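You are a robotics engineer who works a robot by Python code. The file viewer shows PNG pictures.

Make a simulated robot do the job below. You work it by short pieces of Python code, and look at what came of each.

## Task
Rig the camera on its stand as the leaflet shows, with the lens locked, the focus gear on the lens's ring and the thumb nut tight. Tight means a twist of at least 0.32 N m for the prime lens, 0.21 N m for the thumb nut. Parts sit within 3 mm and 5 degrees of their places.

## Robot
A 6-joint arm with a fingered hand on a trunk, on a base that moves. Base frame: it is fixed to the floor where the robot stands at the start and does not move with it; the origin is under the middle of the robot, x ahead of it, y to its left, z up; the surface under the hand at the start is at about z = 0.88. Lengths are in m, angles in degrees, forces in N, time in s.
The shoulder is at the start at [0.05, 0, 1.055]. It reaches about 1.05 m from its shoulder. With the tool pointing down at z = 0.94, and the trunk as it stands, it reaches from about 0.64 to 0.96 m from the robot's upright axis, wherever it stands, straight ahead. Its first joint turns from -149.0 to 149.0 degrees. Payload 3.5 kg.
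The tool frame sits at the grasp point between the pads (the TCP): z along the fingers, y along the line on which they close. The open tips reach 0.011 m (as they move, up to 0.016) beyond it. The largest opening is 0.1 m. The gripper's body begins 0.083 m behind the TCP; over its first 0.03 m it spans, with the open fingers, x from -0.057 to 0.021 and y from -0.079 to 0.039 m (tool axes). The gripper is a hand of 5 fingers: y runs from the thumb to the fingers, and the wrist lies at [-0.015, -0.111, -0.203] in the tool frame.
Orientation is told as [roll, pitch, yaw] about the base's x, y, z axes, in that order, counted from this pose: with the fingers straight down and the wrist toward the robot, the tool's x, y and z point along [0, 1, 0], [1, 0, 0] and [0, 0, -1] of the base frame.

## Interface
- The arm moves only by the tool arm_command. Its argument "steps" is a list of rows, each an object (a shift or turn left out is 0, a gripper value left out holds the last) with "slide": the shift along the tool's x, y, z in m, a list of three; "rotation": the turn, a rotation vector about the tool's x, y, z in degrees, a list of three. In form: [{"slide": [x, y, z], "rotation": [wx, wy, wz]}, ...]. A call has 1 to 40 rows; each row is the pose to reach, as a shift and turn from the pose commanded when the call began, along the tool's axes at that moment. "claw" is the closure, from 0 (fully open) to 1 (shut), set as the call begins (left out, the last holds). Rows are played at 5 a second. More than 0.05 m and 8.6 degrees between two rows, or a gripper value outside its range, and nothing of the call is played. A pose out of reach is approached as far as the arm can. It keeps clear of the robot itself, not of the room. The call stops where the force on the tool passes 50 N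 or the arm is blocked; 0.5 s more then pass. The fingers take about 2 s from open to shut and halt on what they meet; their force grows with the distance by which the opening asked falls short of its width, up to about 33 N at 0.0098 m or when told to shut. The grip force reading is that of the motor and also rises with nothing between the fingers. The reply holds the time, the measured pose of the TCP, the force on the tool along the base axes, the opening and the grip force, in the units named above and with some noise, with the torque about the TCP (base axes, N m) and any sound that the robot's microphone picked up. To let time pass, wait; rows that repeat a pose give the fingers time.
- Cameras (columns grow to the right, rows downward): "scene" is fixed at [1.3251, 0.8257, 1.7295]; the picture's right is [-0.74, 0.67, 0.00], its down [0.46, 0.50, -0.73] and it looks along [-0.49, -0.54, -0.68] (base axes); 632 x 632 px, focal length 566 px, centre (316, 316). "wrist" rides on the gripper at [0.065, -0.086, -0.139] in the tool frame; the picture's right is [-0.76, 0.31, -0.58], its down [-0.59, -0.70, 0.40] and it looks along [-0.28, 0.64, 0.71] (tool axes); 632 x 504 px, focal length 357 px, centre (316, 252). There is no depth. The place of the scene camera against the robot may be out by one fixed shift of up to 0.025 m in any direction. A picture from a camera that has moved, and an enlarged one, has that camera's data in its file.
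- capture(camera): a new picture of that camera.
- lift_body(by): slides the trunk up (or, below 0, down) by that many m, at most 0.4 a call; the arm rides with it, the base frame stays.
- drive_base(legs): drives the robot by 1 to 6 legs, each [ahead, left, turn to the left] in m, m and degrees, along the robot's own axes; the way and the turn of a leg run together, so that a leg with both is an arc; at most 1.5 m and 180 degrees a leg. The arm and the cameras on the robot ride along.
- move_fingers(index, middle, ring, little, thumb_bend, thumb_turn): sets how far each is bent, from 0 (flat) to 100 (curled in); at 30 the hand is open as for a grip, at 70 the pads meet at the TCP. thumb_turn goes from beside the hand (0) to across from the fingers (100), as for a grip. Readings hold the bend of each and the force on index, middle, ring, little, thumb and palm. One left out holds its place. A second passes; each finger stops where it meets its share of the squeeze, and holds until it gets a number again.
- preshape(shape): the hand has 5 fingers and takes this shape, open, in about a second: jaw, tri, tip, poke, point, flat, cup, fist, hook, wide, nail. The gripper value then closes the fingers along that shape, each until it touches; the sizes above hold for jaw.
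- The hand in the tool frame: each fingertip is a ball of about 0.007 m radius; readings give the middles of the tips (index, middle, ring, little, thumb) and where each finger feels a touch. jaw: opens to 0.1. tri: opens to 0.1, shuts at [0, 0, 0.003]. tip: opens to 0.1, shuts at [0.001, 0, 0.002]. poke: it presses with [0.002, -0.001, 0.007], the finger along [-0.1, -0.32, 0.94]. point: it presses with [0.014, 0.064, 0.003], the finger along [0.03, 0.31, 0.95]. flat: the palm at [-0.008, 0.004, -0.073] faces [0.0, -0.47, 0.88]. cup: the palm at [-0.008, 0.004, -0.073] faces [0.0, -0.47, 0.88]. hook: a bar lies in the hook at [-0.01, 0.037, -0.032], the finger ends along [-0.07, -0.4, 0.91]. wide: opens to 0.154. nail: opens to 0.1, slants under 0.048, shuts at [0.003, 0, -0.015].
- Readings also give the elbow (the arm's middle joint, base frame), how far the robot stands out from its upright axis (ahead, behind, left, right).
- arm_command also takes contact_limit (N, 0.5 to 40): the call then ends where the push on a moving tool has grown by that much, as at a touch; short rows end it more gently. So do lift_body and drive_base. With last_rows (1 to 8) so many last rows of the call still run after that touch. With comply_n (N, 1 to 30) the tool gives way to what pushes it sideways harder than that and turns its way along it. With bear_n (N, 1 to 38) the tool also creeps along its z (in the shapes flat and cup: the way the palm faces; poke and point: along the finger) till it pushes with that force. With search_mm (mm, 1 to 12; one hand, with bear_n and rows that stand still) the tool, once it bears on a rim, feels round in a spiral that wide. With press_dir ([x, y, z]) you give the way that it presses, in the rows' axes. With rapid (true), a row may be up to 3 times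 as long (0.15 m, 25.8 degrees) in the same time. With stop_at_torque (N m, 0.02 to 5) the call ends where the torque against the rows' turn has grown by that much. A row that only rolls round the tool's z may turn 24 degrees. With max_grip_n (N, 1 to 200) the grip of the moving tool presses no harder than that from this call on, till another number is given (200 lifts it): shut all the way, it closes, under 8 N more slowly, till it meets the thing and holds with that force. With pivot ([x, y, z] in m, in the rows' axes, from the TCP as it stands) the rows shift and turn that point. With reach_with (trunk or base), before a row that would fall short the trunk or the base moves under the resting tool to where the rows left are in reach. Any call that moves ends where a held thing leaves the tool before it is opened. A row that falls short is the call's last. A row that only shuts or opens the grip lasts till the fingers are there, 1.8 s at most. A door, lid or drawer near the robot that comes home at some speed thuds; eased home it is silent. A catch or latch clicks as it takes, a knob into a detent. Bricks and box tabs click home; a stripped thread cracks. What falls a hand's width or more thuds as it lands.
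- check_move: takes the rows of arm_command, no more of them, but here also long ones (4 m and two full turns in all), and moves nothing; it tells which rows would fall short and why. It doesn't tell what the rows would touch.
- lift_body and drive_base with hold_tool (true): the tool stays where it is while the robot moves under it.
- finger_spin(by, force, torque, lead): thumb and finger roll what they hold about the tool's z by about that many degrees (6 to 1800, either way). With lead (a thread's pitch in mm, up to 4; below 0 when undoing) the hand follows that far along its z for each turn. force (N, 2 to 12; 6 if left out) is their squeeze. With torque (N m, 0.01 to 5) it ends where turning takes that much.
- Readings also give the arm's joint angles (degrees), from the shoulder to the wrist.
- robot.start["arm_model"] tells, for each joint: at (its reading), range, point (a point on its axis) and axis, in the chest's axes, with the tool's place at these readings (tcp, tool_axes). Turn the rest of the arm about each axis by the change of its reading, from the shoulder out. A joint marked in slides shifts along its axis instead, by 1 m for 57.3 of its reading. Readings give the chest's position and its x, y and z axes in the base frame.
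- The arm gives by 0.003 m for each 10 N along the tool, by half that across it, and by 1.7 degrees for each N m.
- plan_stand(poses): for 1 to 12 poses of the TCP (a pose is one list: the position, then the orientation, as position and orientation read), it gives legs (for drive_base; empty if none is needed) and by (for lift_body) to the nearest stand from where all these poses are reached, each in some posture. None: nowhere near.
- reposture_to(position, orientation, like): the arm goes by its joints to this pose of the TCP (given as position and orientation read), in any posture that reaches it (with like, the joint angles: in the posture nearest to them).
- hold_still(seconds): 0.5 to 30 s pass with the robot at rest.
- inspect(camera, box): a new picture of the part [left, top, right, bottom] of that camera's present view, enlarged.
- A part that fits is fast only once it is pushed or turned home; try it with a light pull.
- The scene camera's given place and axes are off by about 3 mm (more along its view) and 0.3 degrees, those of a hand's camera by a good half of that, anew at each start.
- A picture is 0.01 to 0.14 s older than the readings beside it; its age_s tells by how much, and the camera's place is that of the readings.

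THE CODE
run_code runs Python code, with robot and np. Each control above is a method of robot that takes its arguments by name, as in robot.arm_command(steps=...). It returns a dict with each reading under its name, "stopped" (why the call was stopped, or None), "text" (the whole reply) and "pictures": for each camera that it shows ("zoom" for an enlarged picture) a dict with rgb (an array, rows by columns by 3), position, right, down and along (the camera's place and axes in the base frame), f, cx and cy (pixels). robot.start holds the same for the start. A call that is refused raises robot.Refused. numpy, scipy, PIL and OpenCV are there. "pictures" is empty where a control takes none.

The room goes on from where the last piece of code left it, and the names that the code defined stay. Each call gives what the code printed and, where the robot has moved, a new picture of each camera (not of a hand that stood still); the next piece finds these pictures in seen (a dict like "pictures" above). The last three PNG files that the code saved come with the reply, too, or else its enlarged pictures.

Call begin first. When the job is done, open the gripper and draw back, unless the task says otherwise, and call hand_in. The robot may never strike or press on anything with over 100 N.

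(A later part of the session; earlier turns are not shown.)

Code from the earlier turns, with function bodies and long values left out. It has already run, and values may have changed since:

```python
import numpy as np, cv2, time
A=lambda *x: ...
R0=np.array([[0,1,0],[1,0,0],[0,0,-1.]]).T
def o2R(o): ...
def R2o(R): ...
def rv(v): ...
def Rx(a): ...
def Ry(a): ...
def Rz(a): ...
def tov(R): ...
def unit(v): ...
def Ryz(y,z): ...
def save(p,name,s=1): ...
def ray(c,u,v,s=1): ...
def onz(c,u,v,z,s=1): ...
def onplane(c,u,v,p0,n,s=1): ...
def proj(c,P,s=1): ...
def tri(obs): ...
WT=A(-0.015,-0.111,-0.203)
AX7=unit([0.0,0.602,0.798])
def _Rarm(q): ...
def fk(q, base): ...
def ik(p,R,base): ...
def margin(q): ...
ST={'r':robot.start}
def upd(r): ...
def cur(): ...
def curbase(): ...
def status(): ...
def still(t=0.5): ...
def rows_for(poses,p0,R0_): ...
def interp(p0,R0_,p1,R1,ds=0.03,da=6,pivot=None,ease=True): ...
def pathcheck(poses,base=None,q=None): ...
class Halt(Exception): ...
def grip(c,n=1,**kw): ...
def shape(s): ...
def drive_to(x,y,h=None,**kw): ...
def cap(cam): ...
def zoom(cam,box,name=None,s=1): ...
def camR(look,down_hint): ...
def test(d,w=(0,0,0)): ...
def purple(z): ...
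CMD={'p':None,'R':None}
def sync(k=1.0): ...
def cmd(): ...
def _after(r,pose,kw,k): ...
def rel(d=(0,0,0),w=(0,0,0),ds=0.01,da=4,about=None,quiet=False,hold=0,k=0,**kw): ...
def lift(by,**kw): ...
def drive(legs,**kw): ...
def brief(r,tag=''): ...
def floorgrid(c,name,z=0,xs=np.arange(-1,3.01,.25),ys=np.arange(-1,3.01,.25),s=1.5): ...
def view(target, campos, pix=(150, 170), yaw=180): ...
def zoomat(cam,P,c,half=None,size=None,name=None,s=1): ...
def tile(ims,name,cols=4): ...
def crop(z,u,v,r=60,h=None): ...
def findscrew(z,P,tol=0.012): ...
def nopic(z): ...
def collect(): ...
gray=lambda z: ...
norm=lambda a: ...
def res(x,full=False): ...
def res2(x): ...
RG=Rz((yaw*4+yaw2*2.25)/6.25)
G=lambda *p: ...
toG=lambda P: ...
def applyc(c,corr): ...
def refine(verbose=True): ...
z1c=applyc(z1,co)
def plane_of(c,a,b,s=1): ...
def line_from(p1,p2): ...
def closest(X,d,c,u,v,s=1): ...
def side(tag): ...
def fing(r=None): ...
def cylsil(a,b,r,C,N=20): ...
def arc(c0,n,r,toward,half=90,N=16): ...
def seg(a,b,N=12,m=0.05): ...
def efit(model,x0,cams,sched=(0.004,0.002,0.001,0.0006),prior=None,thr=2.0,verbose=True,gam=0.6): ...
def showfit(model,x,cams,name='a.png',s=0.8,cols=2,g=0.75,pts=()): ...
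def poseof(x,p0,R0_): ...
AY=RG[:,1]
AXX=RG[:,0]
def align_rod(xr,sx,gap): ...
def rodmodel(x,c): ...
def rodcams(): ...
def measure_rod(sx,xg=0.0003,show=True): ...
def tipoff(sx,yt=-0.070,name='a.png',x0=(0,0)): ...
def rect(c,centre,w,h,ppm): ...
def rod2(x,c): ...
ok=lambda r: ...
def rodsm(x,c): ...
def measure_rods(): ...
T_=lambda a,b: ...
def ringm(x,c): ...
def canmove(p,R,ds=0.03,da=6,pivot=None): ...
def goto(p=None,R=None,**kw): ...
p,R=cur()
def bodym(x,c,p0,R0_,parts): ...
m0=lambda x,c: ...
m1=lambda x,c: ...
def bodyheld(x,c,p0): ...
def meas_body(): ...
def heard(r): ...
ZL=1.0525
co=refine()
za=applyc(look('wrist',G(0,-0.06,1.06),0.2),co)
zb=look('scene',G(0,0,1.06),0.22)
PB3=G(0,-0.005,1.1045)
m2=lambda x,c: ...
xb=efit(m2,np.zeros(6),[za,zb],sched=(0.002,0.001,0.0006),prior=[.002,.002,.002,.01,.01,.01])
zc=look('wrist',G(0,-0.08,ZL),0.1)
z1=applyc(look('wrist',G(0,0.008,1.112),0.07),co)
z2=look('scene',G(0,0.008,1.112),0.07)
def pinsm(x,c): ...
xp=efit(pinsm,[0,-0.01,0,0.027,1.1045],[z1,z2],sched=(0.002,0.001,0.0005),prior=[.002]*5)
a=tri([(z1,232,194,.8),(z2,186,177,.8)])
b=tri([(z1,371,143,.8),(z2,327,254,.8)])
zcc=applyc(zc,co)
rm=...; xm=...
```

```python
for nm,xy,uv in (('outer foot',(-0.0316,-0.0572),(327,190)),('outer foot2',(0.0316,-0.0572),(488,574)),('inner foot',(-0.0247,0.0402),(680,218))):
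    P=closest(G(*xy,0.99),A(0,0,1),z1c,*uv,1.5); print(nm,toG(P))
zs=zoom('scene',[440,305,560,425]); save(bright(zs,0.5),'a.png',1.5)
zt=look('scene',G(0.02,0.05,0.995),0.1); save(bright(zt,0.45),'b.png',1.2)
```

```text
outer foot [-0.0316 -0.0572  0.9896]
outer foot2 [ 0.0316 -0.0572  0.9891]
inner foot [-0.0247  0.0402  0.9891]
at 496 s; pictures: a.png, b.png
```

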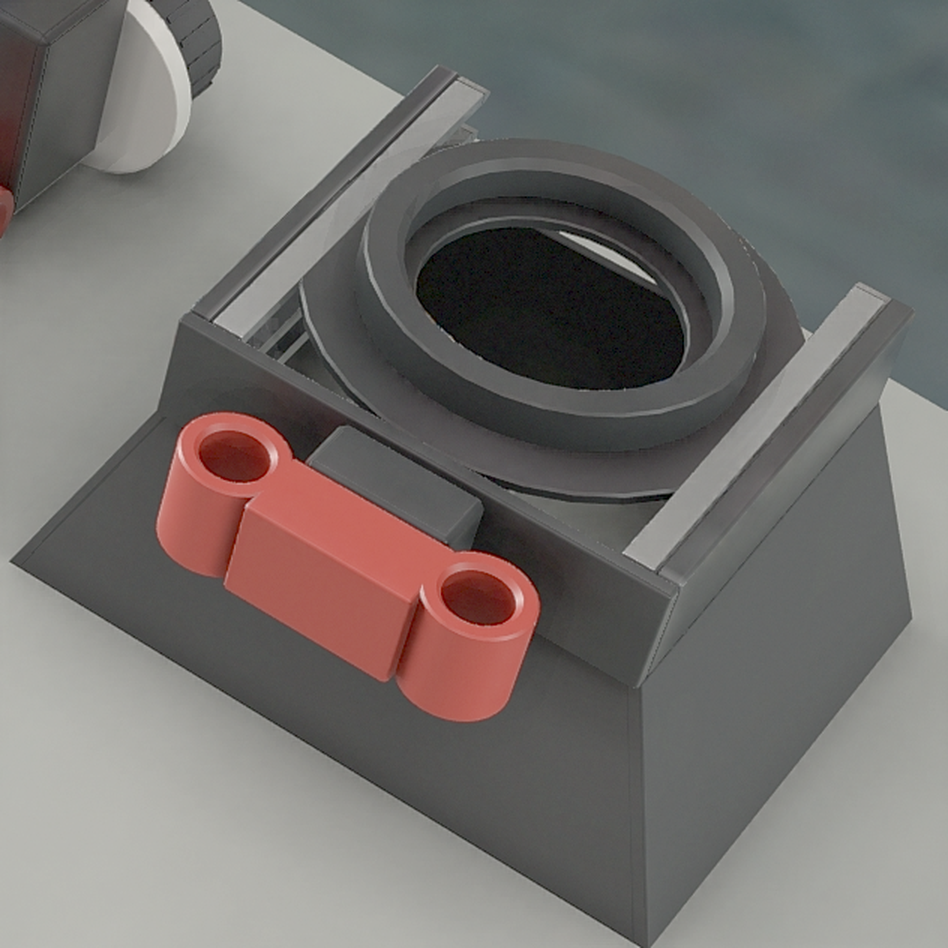

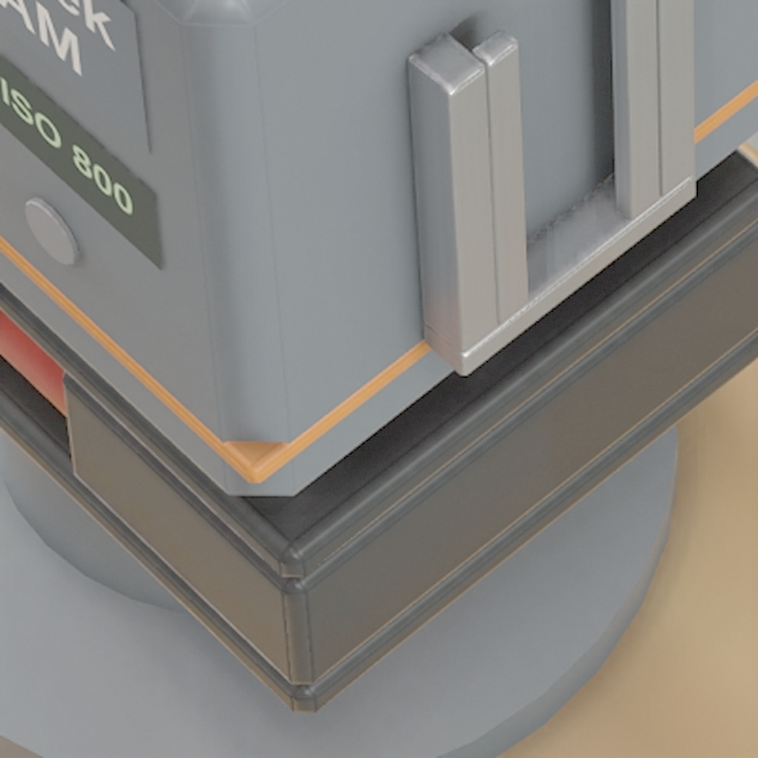

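```python
ZL=1.0548
goto(A(1.06,0.08,1.16),Rz(165)@R0,quiet=True)
drive_to(1.78,-0.17)
p,R=view(A(1.04,-0.17,0.94),[1.20,-0.23,1.16],(170,200),170); print(p,R2o(R)); goto(p,R); still()
za=look('wrist',A(1.04,-0.17,0.93),0.17); zb=look('scene',A(1.04,-0.17,0.93),0.14); tile([bright(za,.6)['rgb'],bright(zb,.6)['rgb']],'b.png',2)
```

```text
drive t=501.4 p=[1.1164, -0.1692, 1.1599] o=[-0.4, 0.0, 164.7] F=[0.9, 1.0, -0.2] T=[0.02, 0.0, -0.01] w=0.099 g=0.1 
  base [  1.7784  -0.1681 179.1      1.2116]
[ 1.1356 -0.1188  1.0425] [ -9.6925  -3.1341 163.073 ]
goto t=503.5 p=[1.1352, -0.1191, 1.0424] o=[-9.4, -2.9, 163.2] F=[0.8, 0.2, -0.2] T=[0.02, 0.02, 0.02] w=0.099 g=0.0
at 504 s; pictures: scene, wrist, b.png
```

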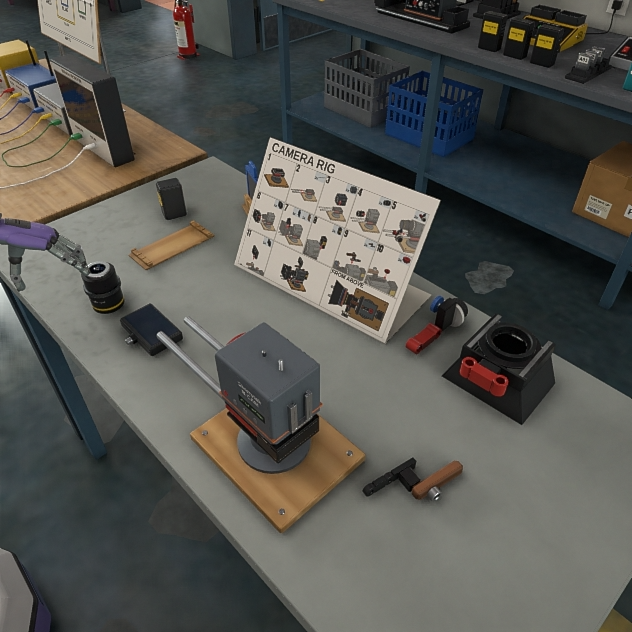

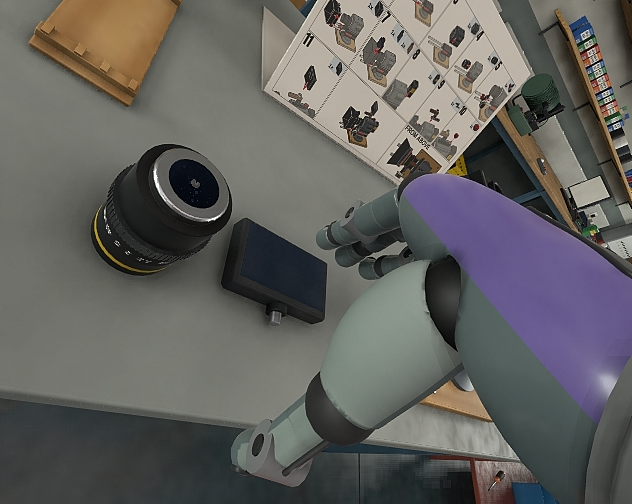

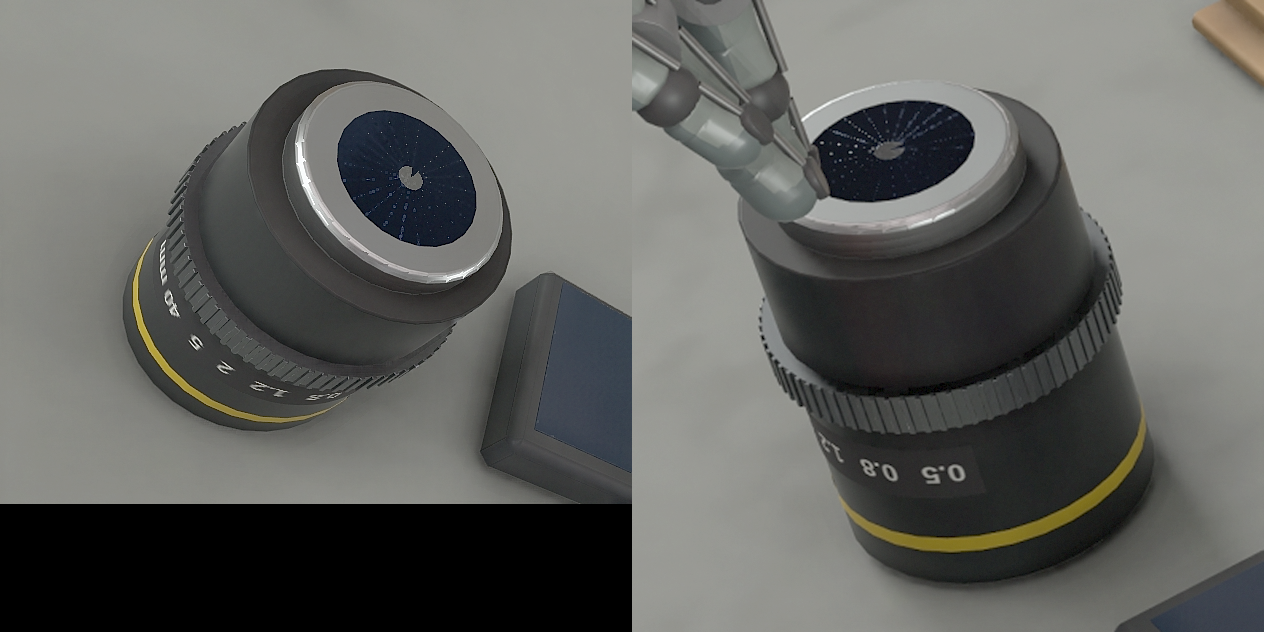

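```python
t=tri([(za,410,178),(zb,889-632,150)]); print(t)
U=A(0,0,1); L0=t[0]*A(1,1,0)
def zr(c,u,v):  # height and radius of a point on the side facing the camera
    return closest(L0,U,c,u,v)
def lensm(x,c):
    C=c['position']; o=A(x[0],x[1],0); tw=C-o; r=x[2]
    L=cylsil(o+U*0.945,o+U*(x[3]-0.002),r,C,8)+cylsil(o+U*0.89,o+U*0.91,r,C,6)
    L+=[arc(o+U*x[3],U,r,tw,85,20),arc(o+U*x[4],U,r,tw,75,20),arc(o+U*x[5],U,r+0.0003,tw,70,16),arc(o+U*x[6],U,r+0.0003,tw,70,16)]
    L+=[arc(o+U*x[3],U,x[7],tw,70,16),circle(o+U*x[8],U,x[9],30),arc(o+U*x[10],U,x[11],tw,80,20)]
    return L
x0=[t[0][0],t[0][1],0.0335,0.968,0.880,0.890,0.893,0.025,t[0][2],0.016,0.928,0.0375]
xl=efit(lensm,x0,[za,zb],sched=(0.003,0.002,0.001,0.0005),prior=[.002]*12); print(xl); showfit(lensm,xl,[za,zb],s=1,g=0.6)
```

```text
(array([ 1.0409, -0.1684,  0.9779]), [0.08, 0.08])
efit: 333/334 pts, inliers 303, median 0.08 mm
[ 1.0409 -0.1682  0.0339  0.9696  0.8814  0.8912  0.8954  0.0268  0.9778  0.0178  0.9294  0.0376]
at 504 s; pictures: a.png
```

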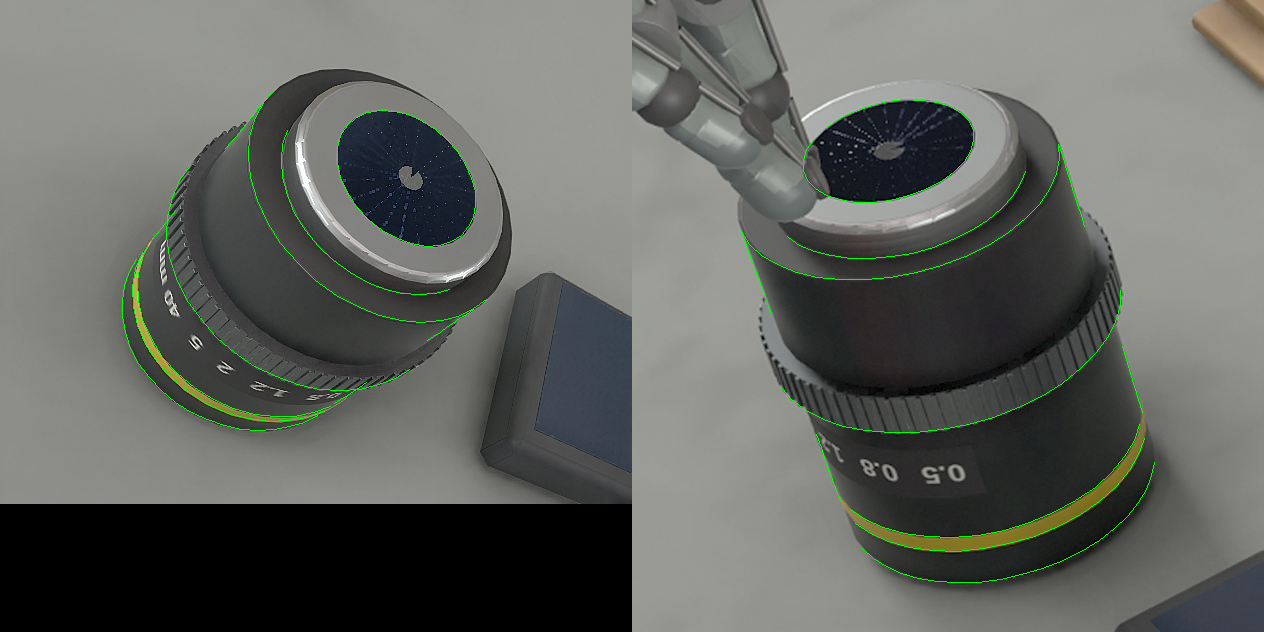

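```python
LC=A(xl[0],xl[1],0); SH_T=A(0.0246,0,-0.028)
def Rlens(th): return rv(AY*th)@rv(AY*37)@RG@R0
print(Rlens(0)@AX7, Rlens(60)@AX7)
def plens(th,gap=0): R=Rlens(th); return G(0,-0.08-gap,ZL)-R@SH_T,R
def Rpick(a): z=A(np.cos(np.radians(a)),np.sin(np.radians(a)),0); return Ryz(np.cross(z,[0,0,1]),z)
def ppick(a): R=Rpick(a); return LC+A(0,0,0.9696)-R@SH_T,R
for b in [(1.62,-0.15,1.21),(1.70,-0.05,1.21),(1.72,-0.15,1.21),(1.72,0.0,1.21),(1.70,0.6,1.21),(1.75,0.5,1.21)]:
    base=A(b[0],b[1],180,b[2]); print(b)
    for th in (-10,20,50,80):
        print('   ',th,[q[[0,1,3,4,5,6]].round(0).astype(int).tolist() for q in ik(*plens(th),base)])
for b in [(1.80,-0.1,1.21),(1.80,-0.3,1.21),(1.80,-0.1,1.05)]:
    print('pick',b,[q[[0,1,3,4,5,6]].round(0).astype(int).tolist() for q in ik(*ppick(180),A(b[0],b[1],180,b[2]))])
```

```text
[ 0.0005  0.     -1.    ] [-0.8654 -0.0243 -0.5005]
(1.62, -0.15, 1.21)
    -10 [[34, 94, 13, -6, -102, 143], [34, 94, 13, 174, 102, -37]]
    20 [[40, 93, 8, 13, -78, 137], [40, 93, 8, -167, 78, -43]]
    50 [[46, 86, 5, 43, -56, 118], [46, 86, 5, -137, 56, -62]]
    80 [[48, 76, 4, 89, -49, 80], [48, 76, 4, -91, 49, -100]]
(1.7, -0.05, 1.21)
    -10 [[24, 94, 14, -4, -103, 154], [24, 94, 14, 176, 103, -26]]
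    20 [[28, 93, 9, 10, -76, 149], [28, 93, 9, -170, 76, -31]]
    50 [[33, 86, 5, 36, -48, 131], [33, 86, 5, -144, 48, -49]]
    80 [[35, 76, 4, 93, -36, 79], [35, 76, 4, -87, 36, -101]]
(1.72, -0.15, 1.21)
    -10 [[30, 94, 18, -5, -102, 147], [30, 94, 18, 175, 102, -33]]
    20 [[35, 93, 13, 12, -77, 142], [35, 93, 13, -168, 77, -38]]
    50 [[39, 87, 9, 39, -52, 124], [39, 87, 9, -141, 52, -56]]
    80 [[41, 77, 8, 89, -42, 82], [41, 77, 8, -91, 42, -98]]
(1.72, 0.0, 1.21)
    -10 [[20, 94, 14, -4, -103, 158], [20, 94, 14, 176, 103, -22]]
    20 [[23, 93, 9, 9, -75, 154], [23, 93, 9, -171, 75, -26]]
    50 [[27, 86, 4, 32, -45, 137], [27, 86, 4, -148, 45, -43]]
    80 [[29, 75, 3, 95, -30, 78], [29, 75, 3, -85, 30, -102]]
(1.7, 0.6, 1.21)
    -10 [[-28, 94, 16, 5, -103, -153], [-28, 94, 16, -175, 103, 27]]
    20 [[-32, 93, 10, -10, -76, -148], [-32, 93, 10, 170, 76, 32]]
    50 [[-36, 87, 6, -36, -48, -130], [-36, 87, 6, 144, 48, 50]]
    80 [[-38, 76, 5, -92, -36, -80], [-38, 76, 5, 88, 36, 100]]
(1.75, 0.5, 1.21)
    -10 [[-20, 94, 16, 3, -103, -162], [-20, 94, 16, -177, 103, 18]]
    20 [[-22, 93, 10, -7, -74, -158], [-22, 93, 10, 173, 74, 22]]
    50 [[-25, 87, 6, -27, -42, -144], [-25, 87, 6, 153, 42, 36]]
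    80 [[-27, 76, 5, -96, -25, -78], [-27, 76, 5, 84, 25, 102]]
pick (1.8, -0.1, 1.21) [[-19, 64, 9, -107, -60, -149], [-19, 64, 9, 73, 60, 31]]
pick (1.8, -0.3, 1.21) [[2, 62, 7, -124, -43, -137], [2, 62, 7, 56, 43, 43]]
pick (1.8, -0.1, 1.05) [[-19, 78, 6, -98, -56, -166], [-19, 78, 6, 82, 56, 14]]
at 504 s; pictures: none, as the robot has not moved
```

```python
lib=r'''
HANDPTS=np.array([[x,y,z] for x in(-0.058,0.024) for y in(-0.068,0.067) for z in(-0.127,0.011)]+[[0.085,-0.1,-0.15]])
def qnear(p,R,like,base=None):
    return min(ik(p,R,curbase() if base is None else base),key=lambda q:np.abs(q[4:]-A(like)).sum())
def jpath(p1,R1,like=None,lift=0.0,ds=0.03,da=6):
    # orientation by joint interpolation of the wrist; wrist centre along a straight line
    b=curbase(); p0,R0_=cmd(); q0=qnear(p0,R0_,ST['r']['joint angles'][4:]); q1=qnear(p1,R1,q0[4:] if like is None else like)
    w0=p0+R0_@WT; w1=A(p1)+R1@WT; fine=[]
    for t in np.linspace(0,1,400):
        w=w0+(w1-w0)*t+A(0,0,lift*np.sin(np.pi*t)); qa=ik(w-R0_@WT,R0_,b)[0]; q=q0+(q1-q0)*t; q[:4]=qa[:4]; p,R,_,_=fk(q,b); fine.append((p,R))
    out=[]; last=fine[0]
    for i,(p,R) in enumerate(fine):
        f=0.4 if (not out or i>385) else 1
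        if np.linalg.norm(p-last[0])>ds*f or np.linalg.norm(tov(last[1].T@R))>da*f: out.append((p,R)); last=(p,R)
    out.append((A(p1),R1)); return out,q0,q1
def follow(poses,run=True,extra=None,**kw):
    p0,Rc=cmd(); pts=HANDPTS if extra is None else np.vstack([HANDPTS,extra]); W=np.array([p+pts@R.T for p,R in poses]).reshape(-1,3)
    sub=poses if len(poses)<=40 else [poses[int(i)] for i in np.linspace(0,len(poses)-1,40)]
    s=robot.check_move(steps=rows_for(sub,p0,Rc)).get('would fall short'); pc=pathcheck(poses)
    print(len(poses),'rows; sweep',W.min(0),W.max(0),'margin',round(pc[0],1),'check',s)
    if not run: return
    if s: raise Halt(s)
    last=poses[-1]
    while poses:
        chunk=poses[:36]; poses=poses[36:]
        r=upd(robot.arm_command(steps=rows_for(chunk,p0,Rc),**kw))
        if r['stopped'] or 'short' in r['text']: sync(); brief(r); raise Halt('stopped')
        p0,Rc=chunk[-1]
    _after(r,last,kw,0.6); brief(r,'follow'); return r
'''
open('lib7.py','w').write(lib); exec(lib)
drive_to(1.82,-0.15)
pk,Rk=ppick(180); print(pk,R2o(Rk))
pre=pk-Rk[:,2]*0.10
goto(cmd()[0]+A(-0.03,-0.03,0.10),quiet=True)
P_,q0,q1=jpath(pre+A(0,0,0.2),Rk,like=(-110,-60,-150)); print(q0.round(),q1.round()); follow(P_,run=False)
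```

```text
drive t=505.0 p=[1.1751, -0.102, 1.0416] o=[-9.4, -2.9, 163.2] F=[-0.6, -0.6, 0.3] T=[-0.02, -0.01, -0.02] w=0.099 g=0.0 
  base [  1.8225  -0.1491 179.3      1.2109]
[ 1.0129 -0.1682  0.945 ] [90.  0. 90.]
[ -5. 104.   0.   3. -22. -69.  19.] [ -17.   81.    0.    0.  -97.  -54. -168.]
43 rows; sweep [ 1.0752 -0.2682  1.0445] [ 1.3363 -0.0165  1.279 ] margin 0.4 check row 28, 29, 30, 31, 32, 33, 34, 35, 36, 37, 38, 39, 40 (row 28: joint 3 at its end (1 is at the shoulder); short by 0.003 m and 138.0 degrees; the last pose is in reach with the trunk moved by -0.2 m; with reach_with the robot looks for a place from which the rows are in reach)
at 507 s; pictures: scene, wrist
```

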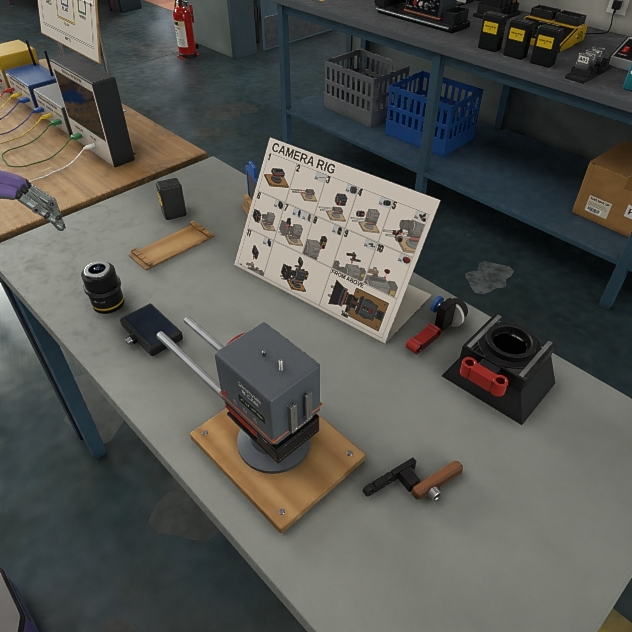

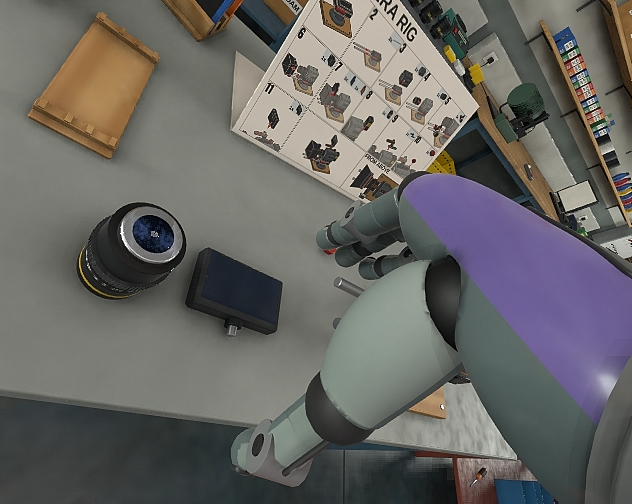

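```python
drive_to(1.85,-0.13)
P_,q0,q1=jpath(pk+A(0.05,0,0.17),Rk,like=(-110,-60,-150)); print(q0.round(),q1.round()); follow(P_)
goto(pre+A(0,0,0.10),Rk); goto(pre,Rk,ds=0.015); status(); still()
```

```text
drive t=507.9 p=[1.171, -0.114, 1.1413] o=[-9.5, -2.9, 163.2] F=[0.6, -0.5, -0.6] T=[0.01, -0.02, -0.01] w=0.099 g=0.1 
  base [  1.8472  -0.1339 179.4      1.2107]
[ -4. 104.   0.   3. -22. -69.  19.] [ -16.   79.    0.    5.  -99.  -53. -166.]
43 rows; sweep [ 1.0505 -0.2682  1.0207] [ 1.3263 -0.0033  1.2783] margin 6.2 check row 28, 29, 30, 31, 32, 33, 34, 35, 36, 37, 38, 39, 40 (row 28: joint 3 at its end (1 is at the shoulder); short by 0.002 m and 99.0 degrees; another posture of the arm reaches the last pose; with reach_with the robot looks for a place from which the rows are in reach)
Traceback (most recent call last):
  File "code81", line 2, in <module>
    P_,q0,q1=jpath(pk+A(0.05,0,0.17),Rk,like=(-110,-60,-150)); print(q0.round(),q1.round()); follow(P_)
                                                                                             ~~~~~~^^^^
Halt: row 28, 29, 30, 31, 32, 33, 34, 35, 36, 37, 38, 39, 40 (row 28: joint 3 at its end (1 is at the shoulder); short by 0.002 m and 99.0 degrees; another posture of the arm reaches the last pose; with reach_with the robot looks for a place from which the rows are in reach)
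at 508 s; pictures: scene, wrist
```

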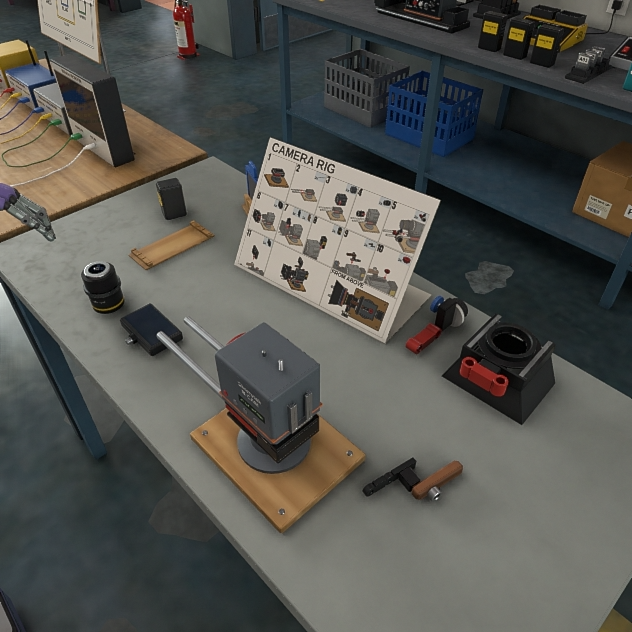

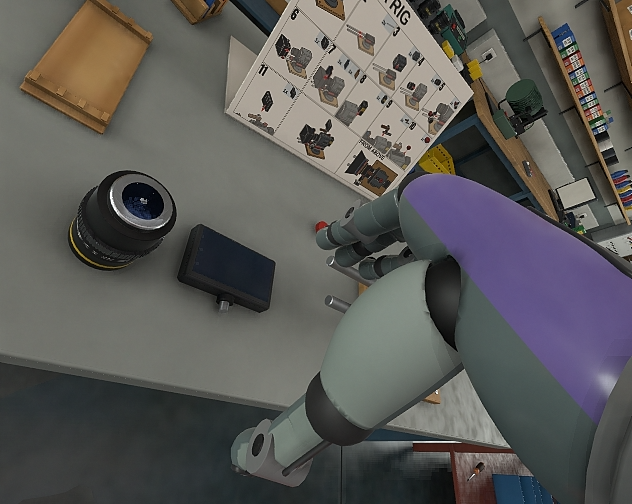

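```python
lib=r'''
def follow(poses,run=True,extra=None,**kw):
    p0,Rc=cmd(); pts=HANDPTS if extra is None else np.vstack([HANDPTS,extra]); W=np.array([p+pts@R.T for p,R in poses]).reshape(-1,3)
    pc=pathcheck(poses); print(len(poses),'rows; sweep',W.min(0),W.max(0),'margin',round(pc[0],1))
    if not run: return
    if pc[0]<1: raise Halt('margin')
    last=poses[-1]
    while poses:
        n=1
        while n<min(36,len(poses)) and np.linalg.norm(tov(Rc.T@poses[n][1]))<140: n+=1
        chunk=poses[:n]; poses=poses[n:]; rows=rows_for(chunk,p0,Rc)
        s=robot.check_move(steps=rows).get('would fall short')
        if s: CMD['p'],CMD['R']=p0,Rc; raise Halt(s)
        r=upd(robot.arm_command(steps=rows,**kw))
        if r['stopped'] or 'short' in r['text']: sync(); brief(r); raise Halt('stopped')
        p0,Rc=chunk[-1]
    _after(r,last,kw,0.6); brief(r,'follow'); return r
'''
open('lib8.py','w').write(lib); exec(lib)
P_,q0,q1=jpath(pk+A(0.05,0,0.20),Rk,like=(-110,-60,-150)); print(q0.round(),q1.round()); follow(P_)
goto(pre+A(0,0,0.10),Rk); goto(pre,Rk,ds=0.015); status(); still()
```

```text
[ -4. 104.   0.   3. -22. -69.  19.] [ -16.   82.    0.    4.  -96.  -53. -170.]
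43 rows; sweep [ 1.0504 -0.2682  1.0439] [ 1.3247 -0.0044  1.2789] margin 2.4
follow t=517.3 p=[1.0627, -0.1683, 1.1457] o=[90.0, -0.2, 89.9] F=[0.4, 0.4, 0.3] T=[-0.01, -0.03, -0.01] w=0.099 g=0.1 
goto t=519.0 p=[1.1148, -0.1675, 1.0452] o=[90.1, -0.1, 89.9] F=[0.3, 0.5, -0.4] T=[-0.01, -0.01, -0.01] w=0.099 g=0.0 
goto t=521.3 p=[1.1141, -0.1671, 0.9461] o=[89.8, 0.1, 90.1] F=[0.6, -0.4, -0.4] T=[-0.03, -0.01, 0.0] w=0.099 g=0.1 
q [-17.7, 60.9, 0.0, 5.5, -109.3, -58.9, -145.5] base [  1.8474  -0.1338 179.4      1.2118] ff [0.0, 0.0, 0.0, 0.0, 0.0, 0.0] bend [30.0, 30.0, 30.0, 30.0, 28.0, 98.0] jaw
at 522 s; pictures: scene, wrist
```

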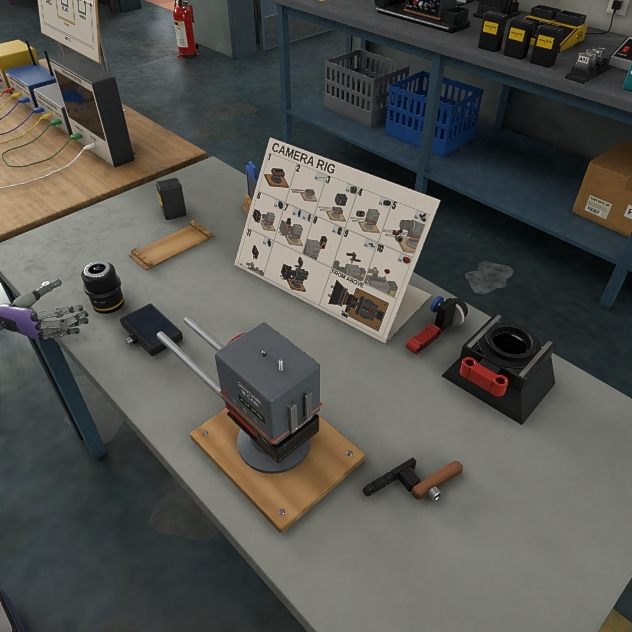

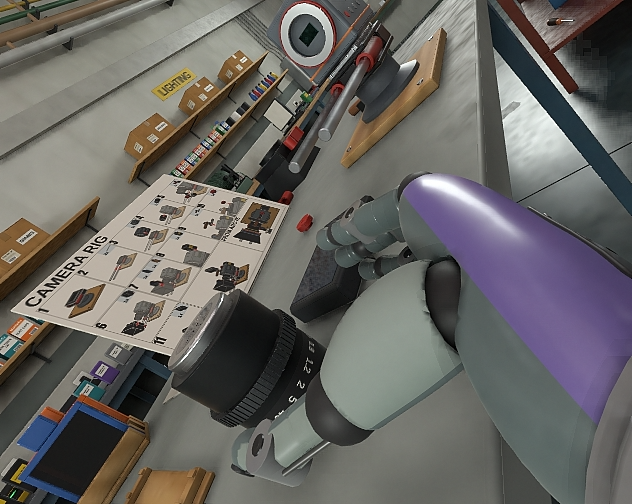

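```python
sc_=cap('scene'); mon=[onz(sc_,u,v,0.903) for u,v in((151,303),(121,320),(153,350),(183,332))]; print(mon)
assert min(m[1] for m in mon)>-0.097
r=goto(pk,Rk,ds=0.01,contact_limit=2.5); still(); status()
look('scene',A(1.05,-0.17,0.94),0.2,'a.png')
```

```text
[array([ 0.9806, -0.0826,  0.903 ]), array([ 1.0535, -0.0777,  0.903 ]), array([1.0482, 0.042 , 0.903 ]), array([0.9776, 0.0386, 0.903 ])]
goto t=526.4 p=[1.0124, -0.1691, 0.9447] o=[89.8, 0.1, 90.1] F=[-0.2, -0.7, -0.6] T=[0.04, -0.03, 0.01] w=0.099 g=0.2 
q [-14.9, 65.0, 0.0, 10.4, -108.5, -55.3, -149.2] base [  1.8474  -0.1338 179.4      1.2118] ff [0.0, 0.1, 0.1, 0.1, 0.0, 0.1] bend [30.0, 30.0, 30.0, 30.0, 28.0, 98.0] jaw
at 527 s; pictures: scene, wrist, a.png
```

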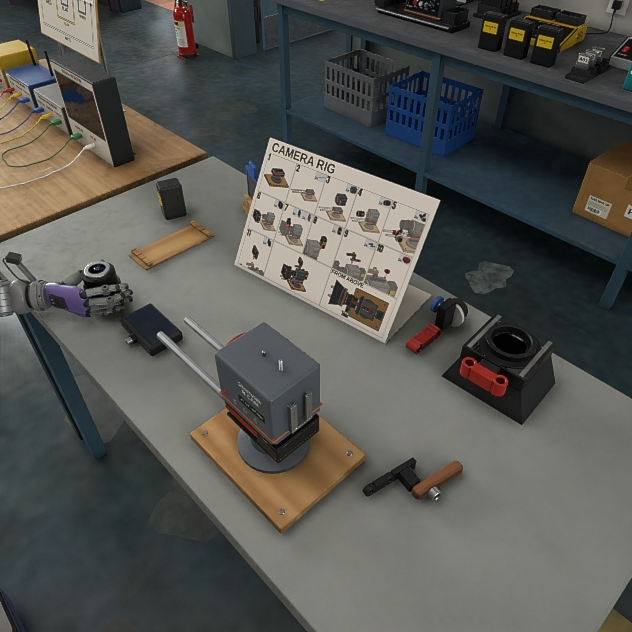

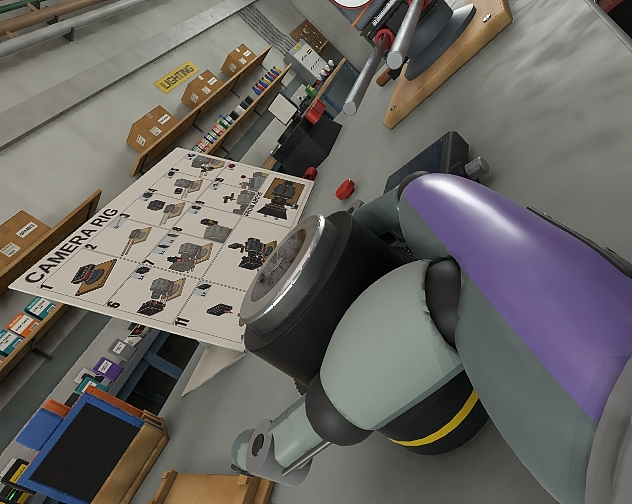

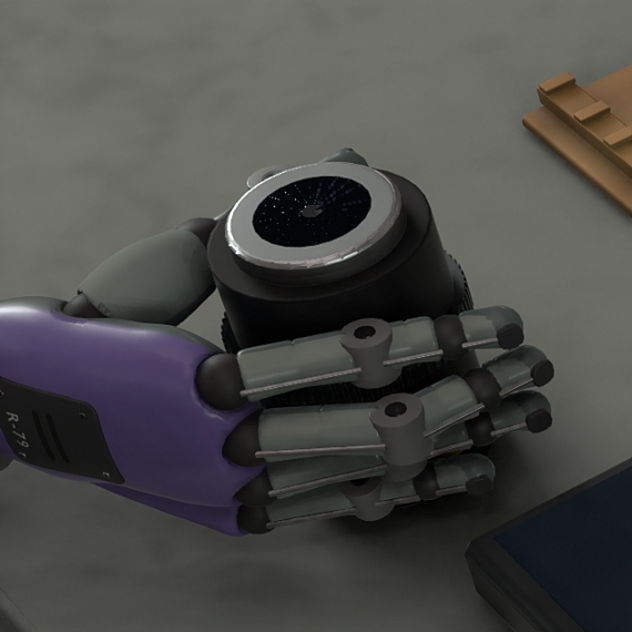

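```python
r=grip(1.0,n=6,max_grip_n=6); fing()
r=grip(1.0,n=5,max_grip_n=15); fing()
look('scene',A(1.05,-0.17,0.94),0.2,'a.png')
```

```text
grip t=529.8 p=[1.0119, -0.1689, 0.9448] o=[89.8, 0.1, 90.1] F=[-0.08, 0.74, 0.07] T=[0.01, -0.01, -0.02] w=0.0514 g=5.5 touch: [[0.0085, 0.0298, -0.0265], [-0.0103, 0.0301, -0.0117], [-0.0283, 0.0266, -0.0164], -, [-0.001, -0.0391, -0.0248]]
  ff [3.2, 4.1, 1.4, 0.1, 7.6, 0.0]
  tips [[5.4, 33.8, 3.9], [-10.6, 28.2, 2.6], [-28.2, 27.9, 0.2], [-42.5, 49.0, -18.0], [1.1, -33.7, 1.6]]
grip t=530.9 p=[1.0119, -0.1691, 0.945] o=[89.8, 0.0, 90.0] F=[-1.39, 0.93, 0.97] T=[0.01, 0.04, -0.01] w=0.0506 g=15.2 touch: [[0.008, 0.0296, -0.0262], [-0.0109, 0.0287, -0.0122], [-0.0279, 0.0267, -0.0164], -, [-0.0013, -0.0381, -0.0249]]
  ff [11.1, 6.8, 3.5, 0.1, 21.0, 0.0]
  tips [[5.8, 33.5, 3.8], [-11.1, 27.7, 4.0], [-27.5, 27.3, -0.3], [-42.8, 50.8, -18.5], [1.2, -31.9, 2.0]]
at 531 s; pictures: scene, wrist, a.png
```

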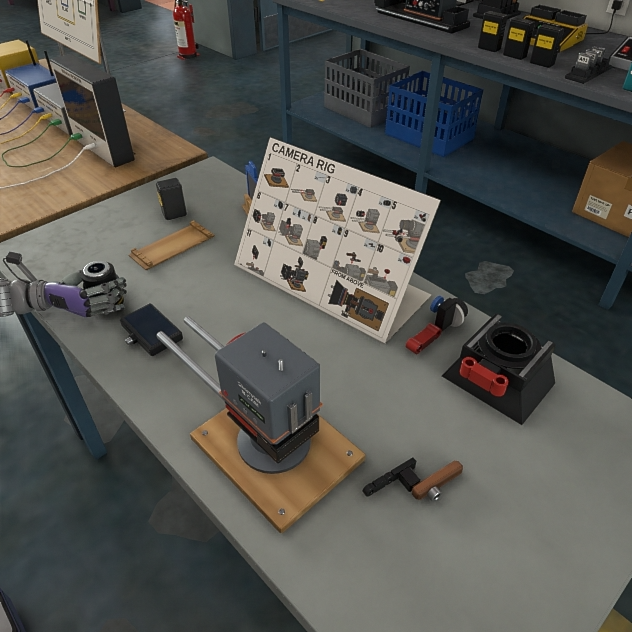

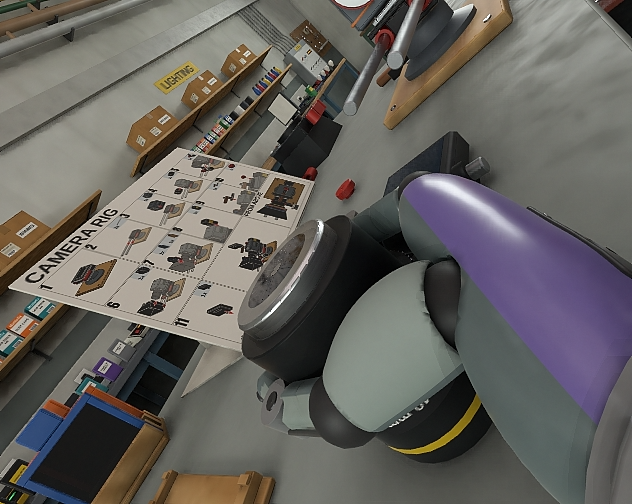

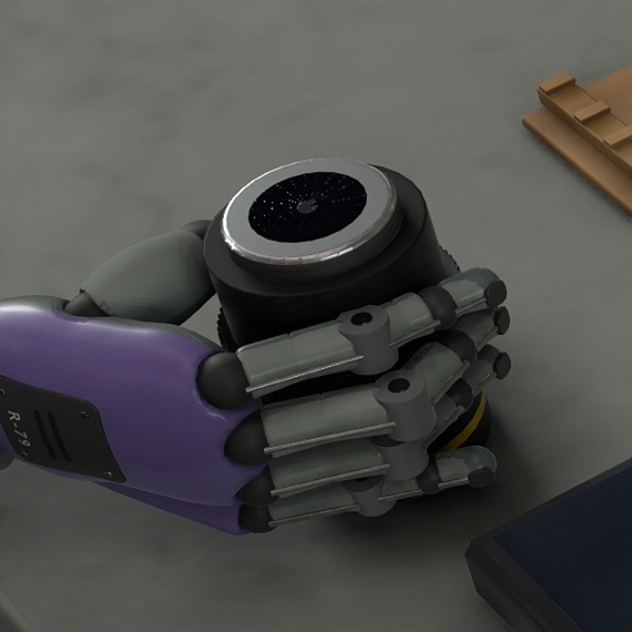

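```python
r=grip(1.0,n=5,max_grip_n=26); fing(); c0=zoom('wrist',[200,180,520,435])
rel((0,0,0.015),ds=0.004); r=still(2.0); brief(r); c1=zoom('wrist',[200,180,520,435]); r=still(3.0); c2=zoom('wrist',[200,180,520,435])
tile([cv2.resize(c['rgb'],None,fx=.65,fy=.65) for c in (c0,c1,c2)],'a.png',3)
```

```text
grip t=532.0 p=[1.013, -0.169, 0.9452] o=[89.8, 0.1, 90.0] F=[-2.09, 0.17, 1.45] T=[-0.01, -0.01, -0.03] w=0.0489 g=26.0 touch: [[0.0079, 0.0297, -0.0261], [-0.0106, 0.0303, -0.0119], [-0.0276, 0.028, -0.016], -, [-0.0009, -0.0379, -0.0248]]
  ff [20.5, 11.0, 5.1, 0.0, 37.4, 0.0]
  tips [[6.3, 30.0, 3.3], [-9.5, 27.4, 2.7], [-28.1, 27.6, 0.4], [-43.4, 49.0, -18.3], [1.2, -30.7, 1.9]]
rel t=533.1 p=[1.0122, -0.1686, 0.9587] o=[90.1, 0.0, 90.0] F=[0.0, -0.3, -5.3] T=[0.01, 0.15, 0.0] w=0.0485 g=26.1 touch: [[0.0072, 0.0299, -0.0256], [-0.0107, 0.0304, -0.012], [-0.0288, 0.0277, -0.0159], -, [-0.0008, -0.0368, -0.0261]]
 t=535.1 p=[1.0119, -0.1689, 0.9583] o=[90.2, 0.0, 90.0] F=[-0.22, 0.11, -5.32] T=[0.01, 0.16, 0.03] w=0.0482 g=25.6 touch: [[0.0081, 0.0305, -0.0257], [-0.0106, 0.0303, -0.0114], [-0.0288, 0.0279, -0.0157], -, [-0.0018, -0.0363, -0.0245]]
at 538 s; pictures: scene, wrist, a.png
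```

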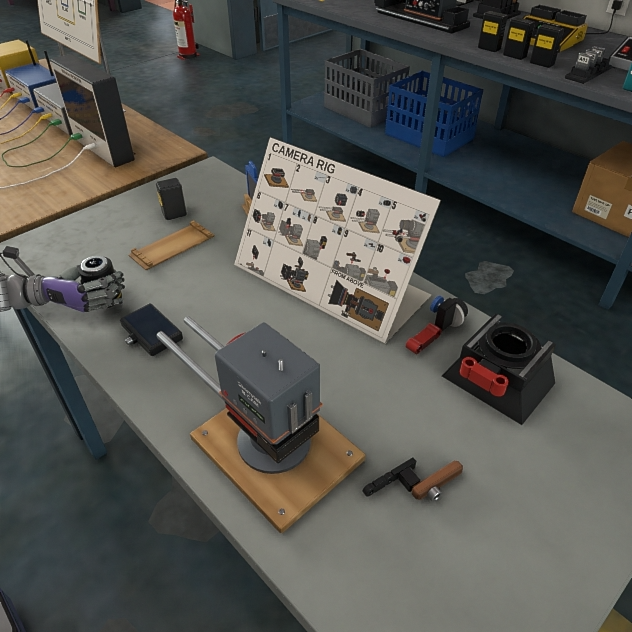

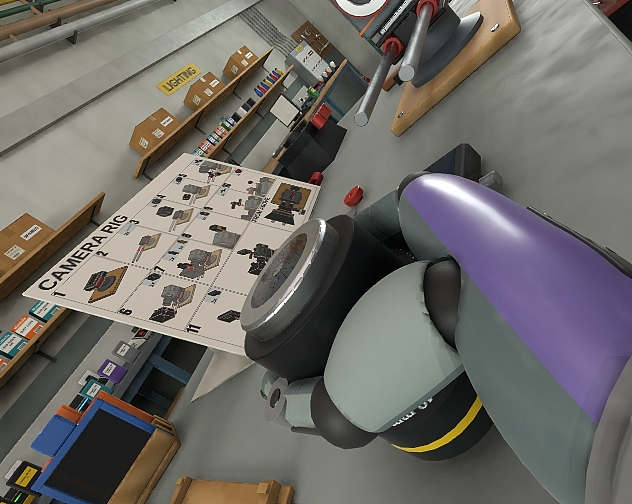

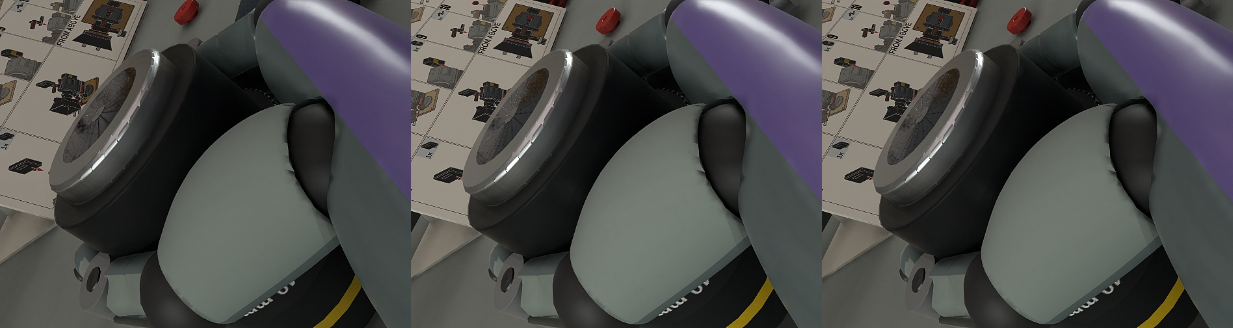

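```python
goto(pk+A(0,0,0.16),Rk,ds=0.015,quiet=True)
drive_to(1.80,0.15,hold_tool=True); status()
R1=Rlens(25); p1=A(1.04,-0.15,1.13)-R1@SH_T
P_,q0,q1=jpath(p1,R1,like=(-20,-70,-150),da=5); print(q0.round(),q1.round()); follow(P_); status()
```

```text
drive t=547.2 p=[1.0123, -0.1727, 1.1033] o=[90.2, 0.0, 90.1] F=[0.2, -0.5, -5.1] T=[0.02, 0.15, 0.0] w=0.0484 g=26.0 touch: [[0.0079, 0.0298, -0.0267], [-0.0112, 0.0297, -0.0121], [-0.0295, 0.0278, -0.0155], -, [-0.0006, -0.0369, -0.0262]]
  base [  1.7968   0.1475 179.1      1.2109]
q [-39.5, 80.1, 0.0, 12.3, -92.5, -76.0, -169.5] base [  1.7968   0.1475 179.1      1.2109] ff [18.8, 10.7, 4.4, 0.0, 34.7, 0.0] bend [52.0, 54.0, 54.0, 36.0, 49.0, 100.0] jaw
[ -40.   80.    0.   12.  -93.  -76. -169.] [ -30.   98.    0.   12.  -12.  -76. -152.]
20 rows; sweep [ 0.9737 -0.2663  0.9965] [ 1.1613 -0.0567  1.2756] margin 3.0
follow t=552.5 p=[1.0167, -0.1736, 1.118] o=[-0.1, 62.0, 1.5] F=[0.2, 0.4, -4.3] T=[0.1, 0.12, 0.01] w=0.0484 g=25.8 touch: [[0.0081, 0.0298, -0.0258], [-0.0114, 0.03, -0.0117], [-0.0287, 0.0282, -0.0157], -, [0.0002, -0.0373, -0.0257]]
q [-29.4, 98.5, 0.0, 12.5, -11.3, -76.1, -152.3] base [  1.7969   0.1474 179.1      1.2109] ff [19.7, 11.0, 4.9, 0.1, 31.1, 0.0] bend [52.0, 54.0, 54.0, 36.0, 49.0, 100.0] jaw
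at 553 s; pictures: scene, wrist
```

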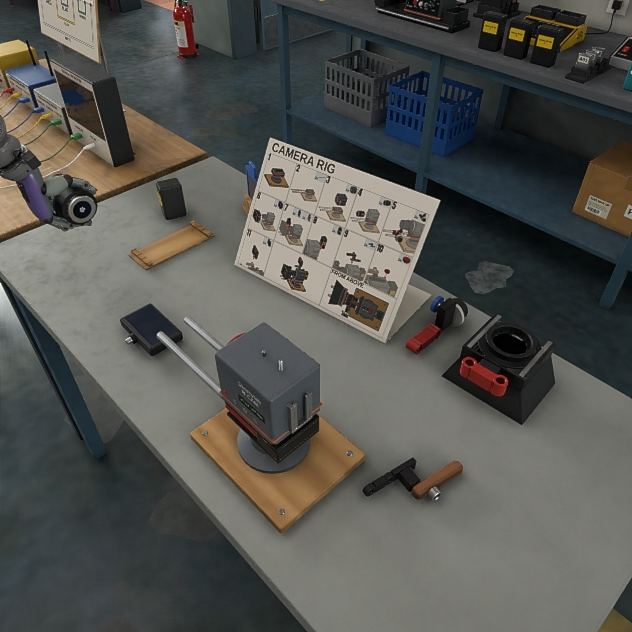

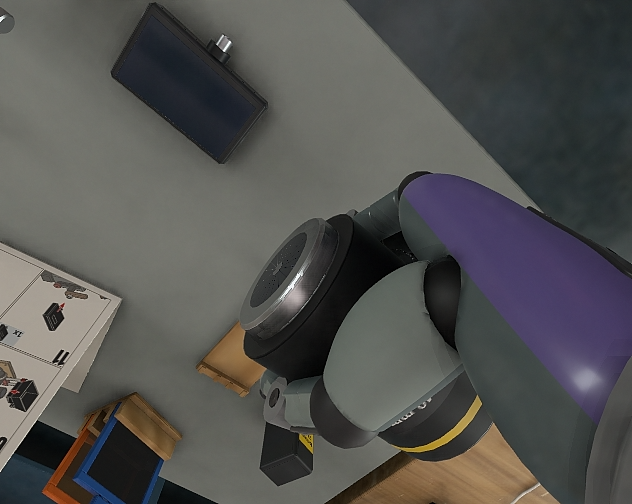

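```python
drive_to(1.74,0.48); TH0=0
p,R=plens(TH0,0.09); goto(p+A(0,0,0.04),R,da=4,quiet=True); goto(p,R,ds=0.015); still(); status()
def lenspose(x,p0,u0): return A(p0)+x[:3],unit(u0+x[3]*AXX+x[4]*A(0,0,1))
def lensheld(x,c,p0,u0=None):
    s,u=lenspose(x,p0,AY if u0 is None else u0); C=c['position']; tw=C-s; L=[]
    L+=[circle(s+0.0082*u,u,0.0178,30),arc(s,u,0.0339,tw,80,20),arc(s+0.0003*u,u,0.0268,tw,70,16)]
    if c['cam']=='wrist':
        R=cur()[1]; d=R@A(0,-1,0.25)
        L+=[arc(s-0.0784*u,u,0.0342,d,28,12),arc(s-0.0742*u,u,0.0342,d,28,12),arc(s-0.0885*u,u,0.0339,d,28,12)]
    else:
        L+=[arc(s,u,0.0339,-tw,70,16)]
    return L
def meas_lens(show=True,scene=True):
    p,R=cur(); s0=p+R@LH_T; u0=R@LU_T
    cams=[zoom('wrist',[200,190,560,477])]+([look('scene',s0-0.02*AY,0.14)] if scene else [])
    m=lambda x,c: lensheld(x,c,s0,u0)
    x=efit(m,np.zeros(5),cams,sched=(0.003,0.002,0.001,0.0005),prior=[.002,.002,.002,.03,.03],thr=1.5); s,u=lenspose(x,s0,u0)
    print('shoulder',toG(s),'dir',np.degrees(RG.T@u)[[0,2]],'in tool',R.T@(s-p),R.T@u)
    if show: showfit(m,x,cams,s=1,g=0.55)
    return s,u
LH_T=A(0.0235,-0.0035,-0.028); LU_T=A(1,0,0)
s,u=meas_lens()
```

```text
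drive t=554.8 p=[0.9593, 0.1562, 1.1189] o=[0.0, 62.1, 1.5] F=[0.0, 0.2, -5.5] T=[0.1, 0.11, -0.02] w=0.0484 g=25.9 touch: [[0.0082, 0.0299, -0.0252], [-0.0118, 0.0292, -0.0116], [-0.029, 0.0284, -0.0151], -, [0.0005, -0.0364, -0.0259]]
  base [  1.7422   0.4782 179.4      1.2116]
goto t=558.7 p=[0.9904, 0.1728, 1.0327] o=[-0.1, 37.2, 1.6] F=[0.4, 1.2, -6.0] T=[0.1, 0.1, 0.02] w=0.0483 g=26.4 touch: [[0.0082, 0.0302, -0.0257], [-0.0105, 0.0299, -0.0123], [-0.0288, 0.0281, -0.0154], -, [0.0, -0.0361, -0.0258]]
q [-26.3, 94.1, 0.0, 14.9, 0.2, -93.9, -156.0] base [  1.7422   0.478  179.4      1.2116] ff [18.8, 10.7, 5.0, 0.0, 31.4, 0.1] bend [52.0, 55.0, 54.0, 36.0, 49.0, 100.0] jaw
efit: 149/186 pts, inliers 104, median 0.20 mm
shoulder [-0.0046 -0.172   1.0523] dir [-1.0245  1.4928] in tool [ 0.0221 -0.001  -0.0234] [ 0.9995 -0.0301 -0.0133]
at 559 s; pictures: scene, wrist, a.png
```

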